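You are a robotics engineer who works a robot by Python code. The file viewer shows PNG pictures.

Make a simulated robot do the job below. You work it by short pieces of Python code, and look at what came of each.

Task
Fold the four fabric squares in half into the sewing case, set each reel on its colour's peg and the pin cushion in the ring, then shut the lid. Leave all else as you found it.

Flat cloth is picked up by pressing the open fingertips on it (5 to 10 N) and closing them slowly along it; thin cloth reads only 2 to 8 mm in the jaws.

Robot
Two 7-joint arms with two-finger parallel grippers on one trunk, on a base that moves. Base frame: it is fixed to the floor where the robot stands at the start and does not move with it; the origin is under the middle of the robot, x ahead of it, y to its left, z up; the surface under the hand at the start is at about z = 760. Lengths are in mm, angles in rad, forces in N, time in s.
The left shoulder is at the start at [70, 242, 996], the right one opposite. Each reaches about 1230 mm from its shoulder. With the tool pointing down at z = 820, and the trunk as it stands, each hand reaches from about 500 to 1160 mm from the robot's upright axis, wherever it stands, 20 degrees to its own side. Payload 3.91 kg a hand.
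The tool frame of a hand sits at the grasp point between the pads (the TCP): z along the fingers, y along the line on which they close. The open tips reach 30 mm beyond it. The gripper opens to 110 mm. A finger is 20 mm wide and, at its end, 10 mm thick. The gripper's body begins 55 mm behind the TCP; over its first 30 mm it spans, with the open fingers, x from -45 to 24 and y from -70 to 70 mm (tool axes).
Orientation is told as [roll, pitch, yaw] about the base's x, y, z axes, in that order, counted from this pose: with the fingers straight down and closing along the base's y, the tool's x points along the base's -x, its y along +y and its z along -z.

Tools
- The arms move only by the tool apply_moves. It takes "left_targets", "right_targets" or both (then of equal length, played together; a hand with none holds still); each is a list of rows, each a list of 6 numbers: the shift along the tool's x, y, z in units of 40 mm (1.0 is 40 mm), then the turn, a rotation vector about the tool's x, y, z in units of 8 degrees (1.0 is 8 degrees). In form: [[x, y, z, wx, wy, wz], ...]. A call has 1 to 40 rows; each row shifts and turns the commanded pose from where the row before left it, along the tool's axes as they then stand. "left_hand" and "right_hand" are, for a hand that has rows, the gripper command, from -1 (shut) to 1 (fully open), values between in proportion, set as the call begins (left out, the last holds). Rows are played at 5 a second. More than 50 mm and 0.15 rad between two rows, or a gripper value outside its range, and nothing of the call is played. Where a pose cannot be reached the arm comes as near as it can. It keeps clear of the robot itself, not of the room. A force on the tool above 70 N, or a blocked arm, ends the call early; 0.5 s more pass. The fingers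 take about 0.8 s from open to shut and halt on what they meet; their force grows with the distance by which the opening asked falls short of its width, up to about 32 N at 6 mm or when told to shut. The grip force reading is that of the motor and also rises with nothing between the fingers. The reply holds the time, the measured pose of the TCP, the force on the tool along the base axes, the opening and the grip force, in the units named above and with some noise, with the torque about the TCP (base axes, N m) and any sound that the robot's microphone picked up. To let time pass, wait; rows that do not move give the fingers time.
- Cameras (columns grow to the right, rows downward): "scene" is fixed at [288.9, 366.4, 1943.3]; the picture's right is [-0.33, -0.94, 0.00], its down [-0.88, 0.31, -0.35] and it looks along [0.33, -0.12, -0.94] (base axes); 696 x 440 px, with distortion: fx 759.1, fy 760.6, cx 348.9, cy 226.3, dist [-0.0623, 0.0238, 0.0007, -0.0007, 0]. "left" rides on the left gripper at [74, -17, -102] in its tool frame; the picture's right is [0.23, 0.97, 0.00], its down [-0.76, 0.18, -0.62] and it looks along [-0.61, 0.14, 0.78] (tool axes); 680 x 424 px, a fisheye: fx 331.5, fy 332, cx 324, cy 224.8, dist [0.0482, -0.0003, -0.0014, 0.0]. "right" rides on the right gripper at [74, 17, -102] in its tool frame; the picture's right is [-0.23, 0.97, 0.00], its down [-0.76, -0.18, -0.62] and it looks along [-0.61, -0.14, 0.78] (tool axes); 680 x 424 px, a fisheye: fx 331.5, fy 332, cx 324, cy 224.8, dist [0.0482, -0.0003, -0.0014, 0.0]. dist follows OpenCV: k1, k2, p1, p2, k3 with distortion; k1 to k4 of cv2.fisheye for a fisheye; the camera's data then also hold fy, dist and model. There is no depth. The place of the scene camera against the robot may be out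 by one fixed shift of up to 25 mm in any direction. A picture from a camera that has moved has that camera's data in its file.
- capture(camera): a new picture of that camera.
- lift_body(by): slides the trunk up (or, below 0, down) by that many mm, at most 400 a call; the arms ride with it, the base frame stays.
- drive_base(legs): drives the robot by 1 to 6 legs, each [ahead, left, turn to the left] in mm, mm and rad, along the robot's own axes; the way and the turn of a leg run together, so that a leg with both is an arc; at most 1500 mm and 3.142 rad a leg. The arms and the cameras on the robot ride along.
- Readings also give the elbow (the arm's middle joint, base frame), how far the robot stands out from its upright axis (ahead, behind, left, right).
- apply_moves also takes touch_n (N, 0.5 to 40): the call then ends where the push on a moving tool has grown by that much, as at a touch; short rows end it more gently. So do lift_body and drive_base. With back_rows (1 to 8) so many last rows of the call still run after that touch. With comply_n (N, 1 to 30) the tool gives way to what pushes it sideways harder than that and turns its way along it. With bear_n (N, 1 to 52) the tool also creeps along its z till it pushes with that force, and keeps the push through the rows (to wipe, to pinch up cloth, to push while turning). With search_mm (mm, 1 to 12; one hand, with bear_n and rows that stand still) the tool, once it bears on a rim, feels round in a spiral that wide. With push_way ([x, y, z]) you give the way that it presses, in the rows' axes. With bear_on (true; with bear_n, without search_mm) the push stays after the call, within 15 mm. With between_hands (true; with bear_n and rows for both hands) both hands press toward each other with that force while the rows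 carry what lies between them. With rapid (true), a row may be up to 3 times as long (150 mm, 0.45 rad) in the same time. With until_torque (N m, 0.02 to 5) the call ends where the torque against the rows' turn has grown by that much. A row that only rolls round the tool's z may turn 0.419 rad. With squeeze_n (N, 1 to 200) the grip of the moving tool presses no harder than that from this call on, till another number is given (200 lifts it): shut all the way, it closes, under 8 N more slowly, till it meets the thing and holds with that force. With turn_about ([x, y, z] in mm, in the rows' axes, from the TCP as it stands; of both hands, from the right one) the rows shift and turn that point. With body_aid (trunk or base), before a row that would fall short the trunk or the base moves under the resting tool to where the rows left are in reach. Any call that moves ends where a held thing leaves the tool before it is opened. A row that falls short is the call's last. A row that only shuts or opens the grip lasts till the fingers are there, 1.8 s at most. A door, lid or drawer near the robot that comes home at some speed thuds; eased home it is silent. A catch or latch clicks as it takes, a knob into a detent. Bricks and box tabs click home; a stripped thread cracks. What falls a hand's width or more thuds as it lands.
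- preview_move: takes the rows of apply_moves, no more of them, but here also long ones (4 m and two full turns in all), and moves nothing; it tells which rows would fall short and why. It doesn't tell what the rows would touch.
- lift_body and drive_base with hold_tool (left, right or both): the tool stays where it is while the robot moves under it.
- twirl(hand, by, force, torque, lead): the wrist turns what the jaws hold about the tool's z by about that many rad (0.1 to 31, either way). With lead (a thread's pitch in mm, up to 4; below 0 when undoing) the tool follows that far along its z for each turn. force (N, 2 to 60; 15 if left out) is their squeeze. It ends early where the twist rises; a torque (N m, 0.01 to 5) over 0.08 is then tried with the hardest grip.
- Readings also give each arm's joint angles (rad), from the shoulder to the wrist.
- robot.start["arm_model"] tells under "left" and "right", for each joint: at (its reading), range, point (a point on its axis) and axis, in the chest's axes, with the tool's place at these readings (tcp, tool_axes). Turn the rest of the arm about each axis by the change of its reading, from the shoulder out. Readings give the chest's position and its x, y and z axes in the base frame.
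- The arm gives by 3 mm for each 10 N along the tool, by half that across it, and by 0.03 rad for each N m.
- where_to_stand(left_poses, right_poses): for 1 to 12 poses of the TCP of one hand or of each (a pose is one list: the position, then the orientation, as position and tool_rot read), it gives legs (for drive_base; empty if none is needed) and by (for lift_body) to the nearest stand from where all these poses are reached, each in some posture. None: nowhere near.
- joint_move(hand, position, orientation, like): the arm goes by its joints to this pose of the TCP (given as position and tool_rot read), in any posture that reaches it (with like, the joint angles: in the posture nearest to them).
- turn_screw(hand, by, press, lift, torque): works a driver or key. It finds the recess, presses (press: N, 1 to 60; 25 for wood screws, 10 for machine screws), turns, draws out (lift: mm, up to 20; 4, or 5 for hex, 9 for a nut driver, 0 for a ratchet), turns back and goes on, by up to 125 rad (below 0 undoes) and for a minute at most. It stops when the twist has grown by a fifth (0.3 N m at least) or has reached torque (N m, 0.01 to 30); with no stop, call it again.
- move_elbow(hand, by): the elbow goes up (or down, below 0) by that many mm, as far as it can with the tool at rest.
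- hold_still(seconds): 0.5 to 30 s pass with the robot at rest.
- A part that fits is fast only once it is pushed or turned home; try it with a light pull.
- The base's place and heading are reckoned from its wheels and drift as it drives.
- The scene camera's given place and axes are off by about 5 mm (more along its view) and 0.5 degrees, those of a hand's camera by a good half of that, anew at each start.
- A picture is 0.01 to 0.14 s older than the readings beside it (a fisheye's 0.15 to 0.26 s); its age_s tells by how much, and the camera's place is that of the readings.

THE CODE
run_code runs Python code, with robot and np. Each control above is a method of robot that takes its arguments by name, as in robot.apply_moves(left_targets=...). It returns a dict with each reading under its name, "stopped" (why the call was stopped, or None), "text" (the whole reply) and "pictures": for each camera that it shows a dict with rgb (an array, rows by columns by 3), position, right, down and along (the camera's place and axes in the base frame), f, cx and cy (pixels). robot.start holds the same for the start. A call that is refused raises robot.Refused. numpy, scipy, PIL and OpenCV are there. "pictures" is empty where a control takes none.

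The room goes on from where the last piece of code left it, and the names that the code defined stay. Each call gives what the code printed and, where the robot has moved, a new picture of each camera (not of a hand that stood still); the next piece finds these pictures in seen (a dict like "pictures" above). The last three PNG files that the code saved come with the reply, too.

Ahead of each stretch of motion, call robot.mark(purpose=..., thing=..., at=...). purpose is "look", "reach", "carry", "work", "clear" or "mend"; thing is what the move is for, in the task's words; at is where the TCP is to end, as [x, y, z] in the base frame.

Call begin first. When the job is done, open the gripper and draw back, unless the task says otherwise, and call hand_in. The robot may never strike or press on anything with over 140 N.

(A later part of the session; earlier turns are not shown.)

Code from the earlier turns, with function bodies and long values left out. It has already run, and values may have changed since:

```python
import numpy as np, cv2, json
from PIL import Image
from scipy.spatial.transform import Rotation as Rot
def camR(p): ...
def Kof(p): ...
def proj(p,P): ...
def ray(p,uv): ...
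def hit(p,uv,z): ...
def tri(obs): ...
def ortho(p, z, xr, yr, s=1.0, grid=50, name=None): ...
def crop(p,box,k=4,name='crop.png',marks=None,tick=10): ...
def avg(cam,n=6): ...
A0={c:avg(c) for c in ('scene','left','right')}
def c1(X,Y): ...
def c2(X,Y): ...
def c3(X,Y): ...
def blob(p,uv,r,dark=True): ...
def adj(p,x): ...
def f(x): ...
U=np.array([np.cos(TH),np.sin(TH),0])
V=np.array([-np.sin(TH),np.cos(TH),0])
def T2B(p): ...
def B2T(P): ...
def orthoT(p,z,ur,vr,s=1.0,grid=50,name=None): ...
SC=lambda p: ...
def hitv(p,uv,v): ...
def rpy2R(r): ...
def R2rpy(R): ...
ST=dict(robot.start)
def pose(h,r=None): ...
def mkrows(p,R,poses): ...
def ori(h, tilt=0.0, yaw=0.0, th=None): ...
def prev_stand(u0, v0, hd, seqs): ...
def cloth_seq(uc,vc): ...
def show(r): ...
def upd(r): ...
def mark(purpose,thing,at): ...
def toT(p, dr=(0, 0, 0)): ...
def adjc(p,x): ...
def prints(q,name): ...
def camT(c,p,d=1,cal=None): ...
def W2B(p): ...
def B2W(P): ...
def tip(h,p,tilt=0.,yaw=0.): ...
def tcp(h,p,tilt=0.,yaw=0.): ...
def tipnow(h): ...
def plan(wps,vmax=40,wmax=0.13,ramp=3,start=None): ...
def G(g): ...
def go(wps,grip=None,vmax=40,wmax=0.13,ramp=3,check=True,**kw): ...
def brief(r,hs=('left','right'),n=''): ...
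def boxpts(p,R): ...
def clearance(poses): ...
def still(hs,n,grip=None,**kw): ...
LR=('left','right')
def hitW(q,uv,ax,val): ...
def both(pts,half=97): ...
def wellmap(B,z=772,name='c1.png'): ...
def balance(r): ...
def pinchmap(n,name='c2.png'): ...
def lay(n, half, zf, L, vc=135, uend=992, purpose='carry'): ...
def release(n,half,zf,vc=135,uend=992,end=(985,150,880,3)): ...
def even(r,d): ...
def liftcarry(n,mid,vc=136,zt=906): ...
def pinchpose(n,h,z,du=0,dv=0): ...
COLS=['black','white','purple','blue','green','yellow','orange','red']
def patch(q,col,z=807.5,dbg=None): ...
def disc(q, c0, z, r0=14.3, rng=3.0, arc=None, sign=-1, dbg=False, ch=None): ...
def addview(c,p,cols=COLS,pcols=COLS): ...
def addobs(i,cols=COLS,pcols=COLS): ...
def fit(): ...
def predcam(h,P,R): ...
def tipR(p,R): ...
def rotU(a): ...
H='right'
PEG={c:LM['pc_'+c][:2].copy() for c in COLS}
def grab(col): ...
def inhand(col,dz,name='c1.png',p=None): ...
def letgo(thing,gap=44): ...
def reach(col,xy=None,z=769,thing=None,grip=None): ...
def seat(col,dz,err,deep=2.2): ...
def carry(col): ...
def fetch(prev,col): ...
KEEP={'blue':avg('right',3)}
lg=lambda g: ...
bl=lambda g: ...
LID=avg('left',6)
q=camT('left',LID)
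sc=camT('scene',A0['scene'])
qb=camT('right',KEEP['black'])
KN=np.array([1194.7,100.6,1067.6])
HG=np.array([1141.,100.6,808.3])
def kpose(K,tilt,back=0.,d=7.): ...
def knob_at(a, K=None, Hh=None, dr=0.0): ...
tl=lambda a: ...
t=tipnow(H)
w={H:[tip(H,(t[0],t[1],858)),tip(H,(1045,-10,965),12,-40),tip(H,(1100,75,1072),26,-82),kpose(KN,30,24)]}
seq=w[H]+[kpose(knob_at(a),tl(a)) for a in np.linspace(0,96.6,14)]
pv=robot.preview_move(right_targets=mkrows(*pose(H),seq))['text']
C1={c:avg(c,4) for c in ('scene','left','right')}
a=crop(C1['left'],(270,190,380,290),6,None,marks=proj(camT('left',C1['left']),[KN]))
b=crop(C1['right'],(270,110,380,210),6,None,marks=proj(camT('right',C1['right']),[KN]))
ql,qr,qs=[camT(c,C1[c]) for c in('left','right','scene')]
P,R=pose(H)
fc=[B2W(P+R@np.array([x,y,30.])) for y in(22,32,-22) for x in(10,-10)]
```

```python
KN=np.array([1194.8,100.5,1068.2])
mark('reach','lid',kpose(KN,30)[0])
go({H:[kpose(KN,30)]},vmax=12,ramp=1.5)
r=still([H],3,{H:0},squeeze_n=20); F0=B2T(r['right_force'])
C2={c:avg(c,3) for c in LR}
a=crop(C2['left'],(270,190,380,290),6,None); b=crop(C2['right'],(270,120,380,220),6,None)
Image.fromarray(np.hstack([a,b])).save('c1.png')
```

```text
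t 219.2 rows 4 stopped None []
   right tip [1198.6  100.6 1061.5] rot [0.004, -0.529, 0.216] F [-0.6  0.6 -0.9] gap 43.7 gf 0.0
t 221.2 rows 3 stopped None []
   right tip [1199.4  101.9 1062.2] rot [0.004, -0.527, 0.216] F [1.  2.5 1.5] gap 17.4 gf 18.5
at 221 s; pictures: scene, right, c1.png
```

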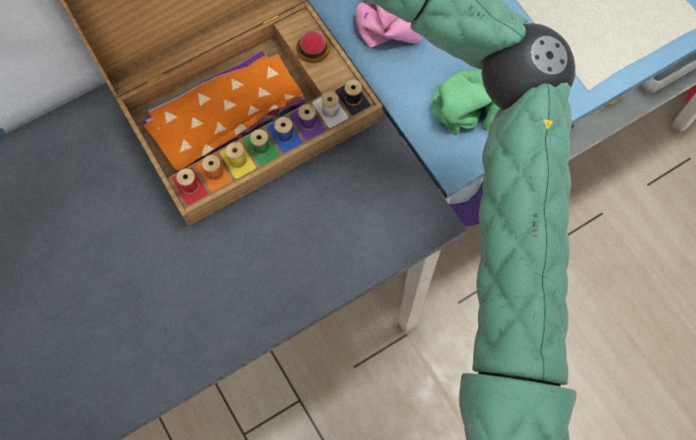

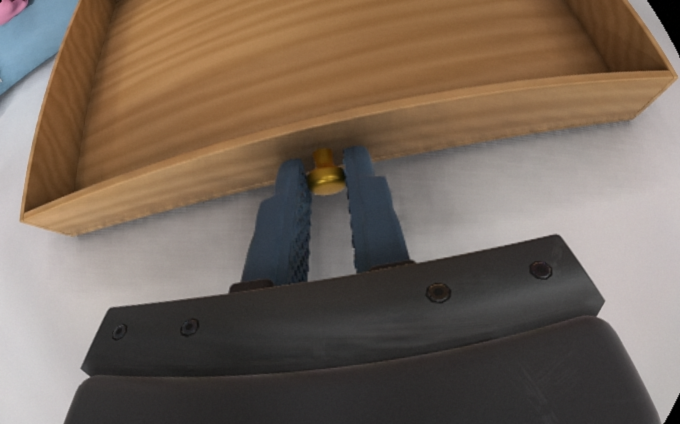

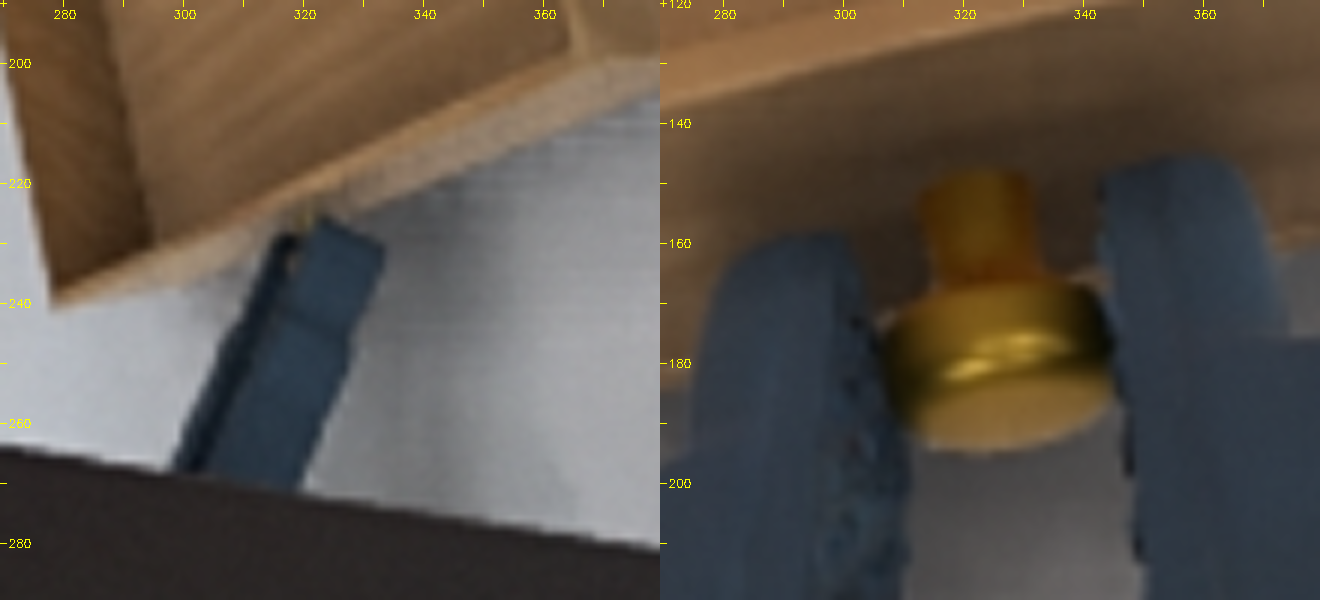

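```python
P0,Rg=pose(H); K0=KN.copy(); K0[1]=B2W(P0+23*Rg[:,2])[1]-0.4
ktool=Rg.T@(W2B(K0)-P0); print(np.round(ktool,1))
AX=U*(-0.0039)+V; AX/=np.linalg.norm(AX); HB=W2B([HG[0],K0[1],HG[2]]); KB=W2B(K0)
def lidpose(a,dr=0.):
    r=(KB-HB); r=r*(1+dr/np.linalg.norm(r))
    K=HB+Rot.from_rotvec(-AX*np.radians(a)).apply(r); R=Rot.from_rotvec(-AX*np.radians(27*a/96.6)).as_matrix()@Rg
    return K-R@ktool,R
def ease(a0,a1,n,r0=3,r1=3):
    k=np.arange(n)+.5; w=np.minimum(1,np.minimum(k/r0,(n-k)/r1)); return a0+(a1-a0)*np.cumsum(w)/w.sum()
def lidforce(r,a):
    F=np.array(r['right_force']); e=Rot.from_rotvec(-AX*np.radians(a)).apply(KB-HB); e/=np.linalg.norm(e)
    print('radial',round(F@e,1),'tangential',round(F@np.cross(-AX,e),1),'axial',round(F@AX,1),'torque',r['right_torque'])
seq=[lidpose(a) for a in ease(0,50,12,3,2)]
mark('work','lid',lidpose(96.6)[0])
r=upd(robot.apply_moves(right_targets=mkrows(*lidpose(0),seq))); brief(r,[H],12); lidforce(r,50)
print(np.round(B2T(pose(H)[0]-seq[-1][0]),1))
```

```text
[ 0.9 -0.4 22.5]
t 224.0 rows 12 stopped None []
   right tip [ 980.7  101.1 1010.9] rot [0.009, -0.77, 0.218] F [-1.7  7.1 -1. ] gap 17.4 gf 18.6
radial 0.2 tangential 1.9 axial 7.1 torque [0.03, -0.14, 0.0]
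[-1.7 -0.2 -0.9]
at 224 s; pictures: scene, right
```

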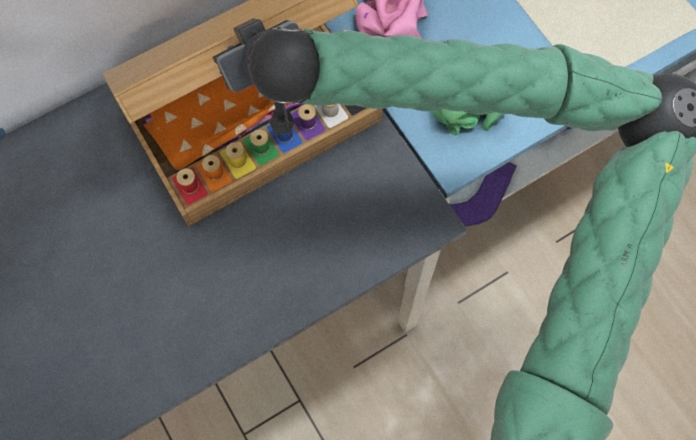

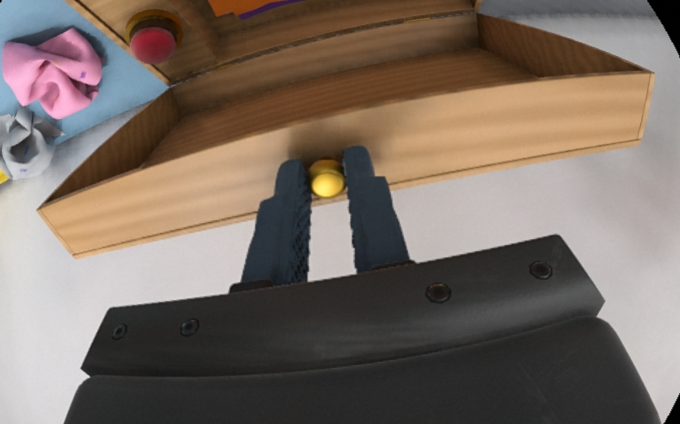

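```python
def lp2(a):
    P,R=lidpose(a); return P+V*min(1.2,(a-50)*.2)+V*0.02*(a-50),R
seq=[lp2(a) for a in ease(50,93,12,2,4)]
r=upd(robot.apply_moves(right_targets=mkrows(*lidpose(50),seq))); brief(r,[H],12); lidforce(r,93)
print(np.round(B2T(pose(H)[0]-seq[-1][0]),1))
if r['stopped'] is None and np.linalg.norm(r['right_force'])<14:
    seq2=[lp2(a) for a in (93.7,94.5,95.2,95.8,96.3,96.8,97.2)]
    r=upd(robot.apply_moves(right_targets=mkrows(*seq[-1],seq2),touch_n=5)); brief(r,[H],7); lidforce(r,96.6)
    P,R=pose(H); print('knob at',np.round(B2W(P+R@ktool),1))
```

```text
t 226.9 rows 12 stopped None []
   right tip [885.  100.8 843.3] rot [0.014, -0.983, 0.213] F [ 1.4  4.2 -4.2] gap 17.4 gf 18.8
radial -2.0 tangential 3.9 axial 4.2 torque [0.02, -0.22, -0.05]
[-0.5 -2.3 -1.8]
t 228.7 rows 7 stopped stopped in row 7 (right hand): the force on the tool changed by as much as was asked; the commanded pose now lies on the row's line, as far along as the tool got []
   right tip [883.3 100.8 829.7] rot [0.011, -1.004, 0.215] F [ 0.   4.2 -2.4] gap 17.4 gf 18.8
radial -0.3 tangential 2.4 axial 4.2 torque [-0.08, -0.26, -0.14]
knob at [876.4 100.4 833. ]
at 229 s; pictures: scene, right
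```

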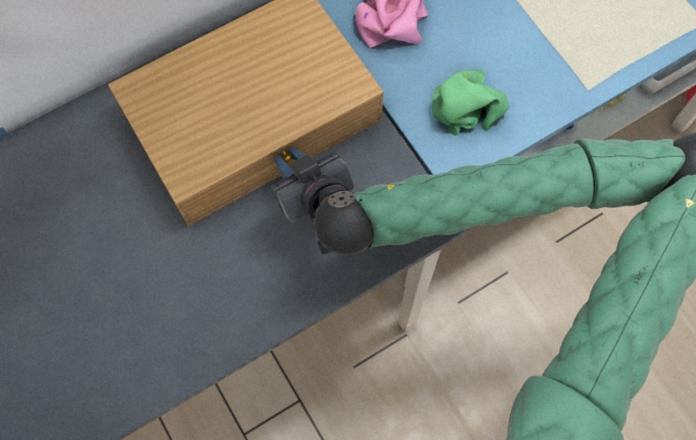

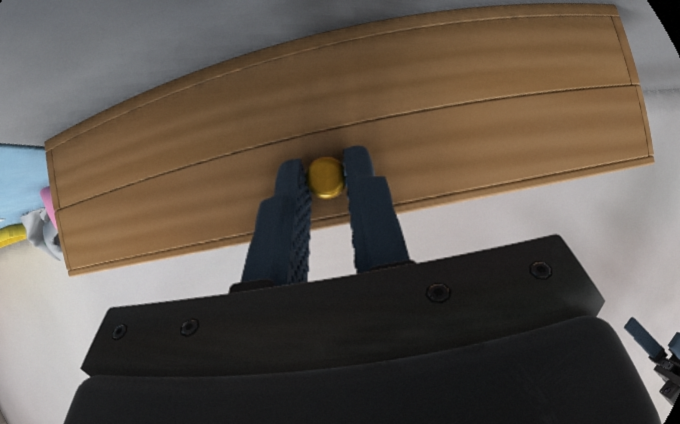

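```python
w={H:[tip(H,(862,100,848),54,-90),tip(H,(825,85,900),38,-90),tip(H,(790,40,965),18,-90)]}
mark('clear','lid',w[H][-1][0])
still([H],1,{H:50},squeeze_n=200)
r=go(w,{H:110},vmax=30,ramp=3)
r=upd(robot.hold_still(seconds=1.0)); brief(r)
E={c:avg(c,4) for c in('scene','left','right')}
Image.fromarray(np.hstack([A0['scene']['rgb'],E['scene']['rgb']])).save('c1.png')
crop(E['left'],(60,0,380,200),3,'c2.png')
qs=camT('scene',E['scene'])
crop(E['scene'],(90,0,410,240),3,'c3.png',marks=proj(qs,[[u,v,z] for u,v,z in[(892,287,760),(892,-88,760),(892,287,854),(892,-88,854),(1141,288,854)]]));
```

```text
t 229.6 rows 1 stopped None []
   right tip [882.9  99.4 829.9] rot [0.012, -1.002, 0.213] F [-0.7  1.1 -1.9] gap 50.5 gf 0.0
t 232.0 rows 10 stopped None []
   right tip [790.3  40.9 964.7] rot [-0.002, -0.316, 0.225] F [ 0.1  0.2 -0.5] gap 110.0 gf 0.0
t 233.0 rows  stopped None []
   left tip [1051.8  450.  1079.5] rot [0.339, -0.7, -1.349] F [ 0.4 -0.6  0. ] gap 109.7 gf 0.0
   right tip [790.5  40.9 964.7] rot [-0.002, -0.318, 0.225] F [ 0.   0.1 -0.5] gap 110.0 gf 0.1
at 233 s; pictures: scene, right, c1.png, c2.png, c3.png
```

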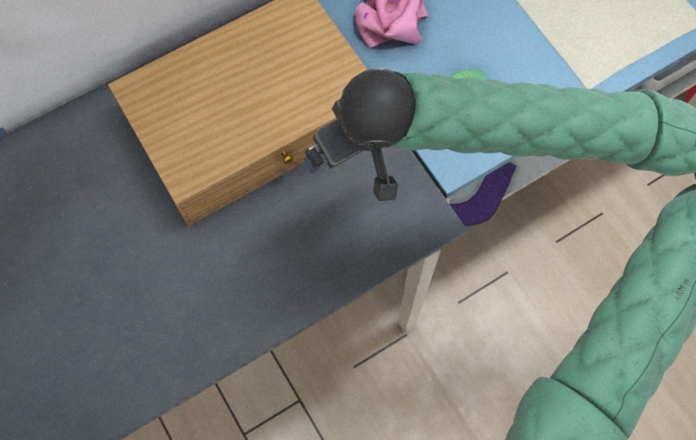

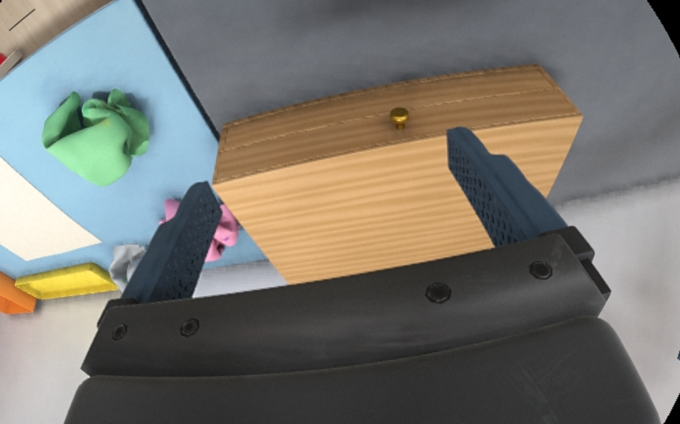

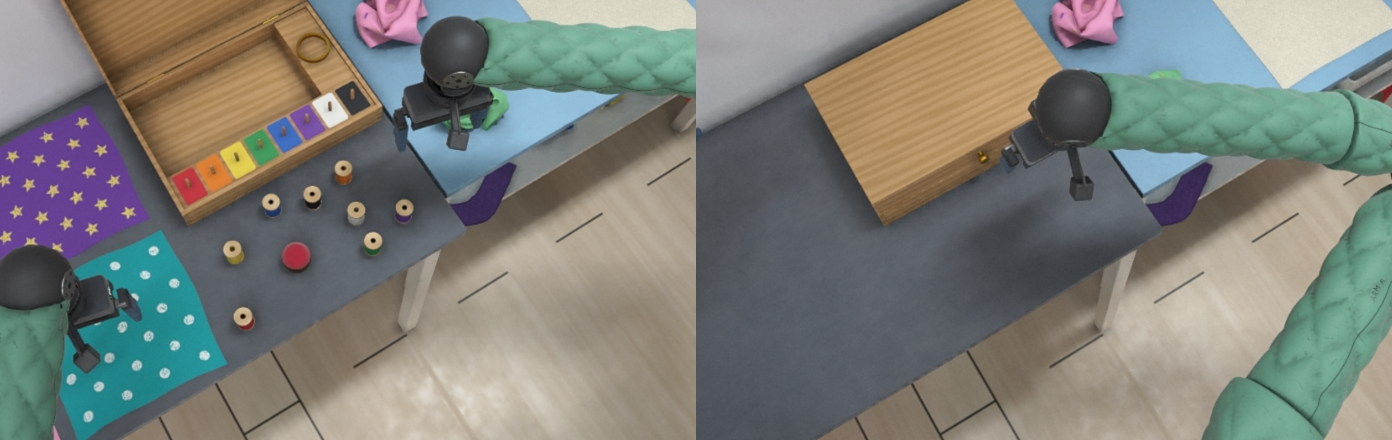

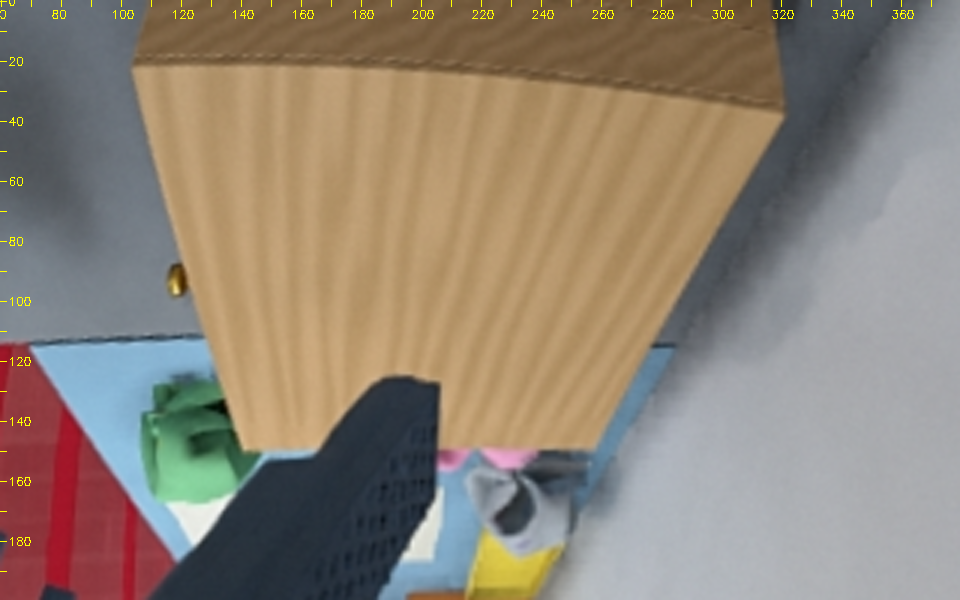

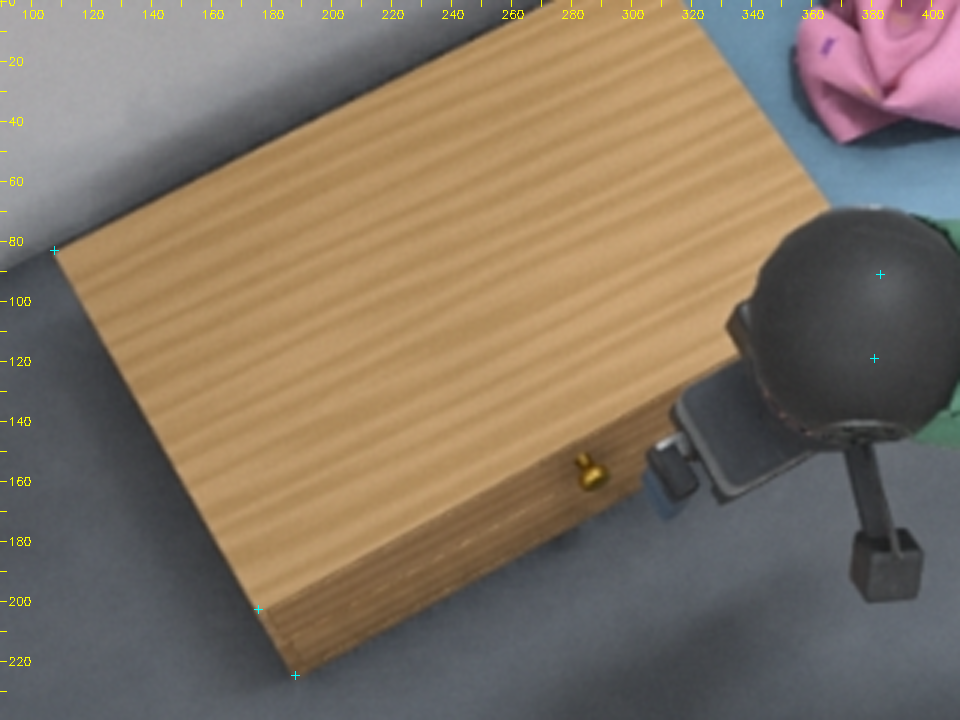

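Request:
hand_in()

```text
Handed in.
```

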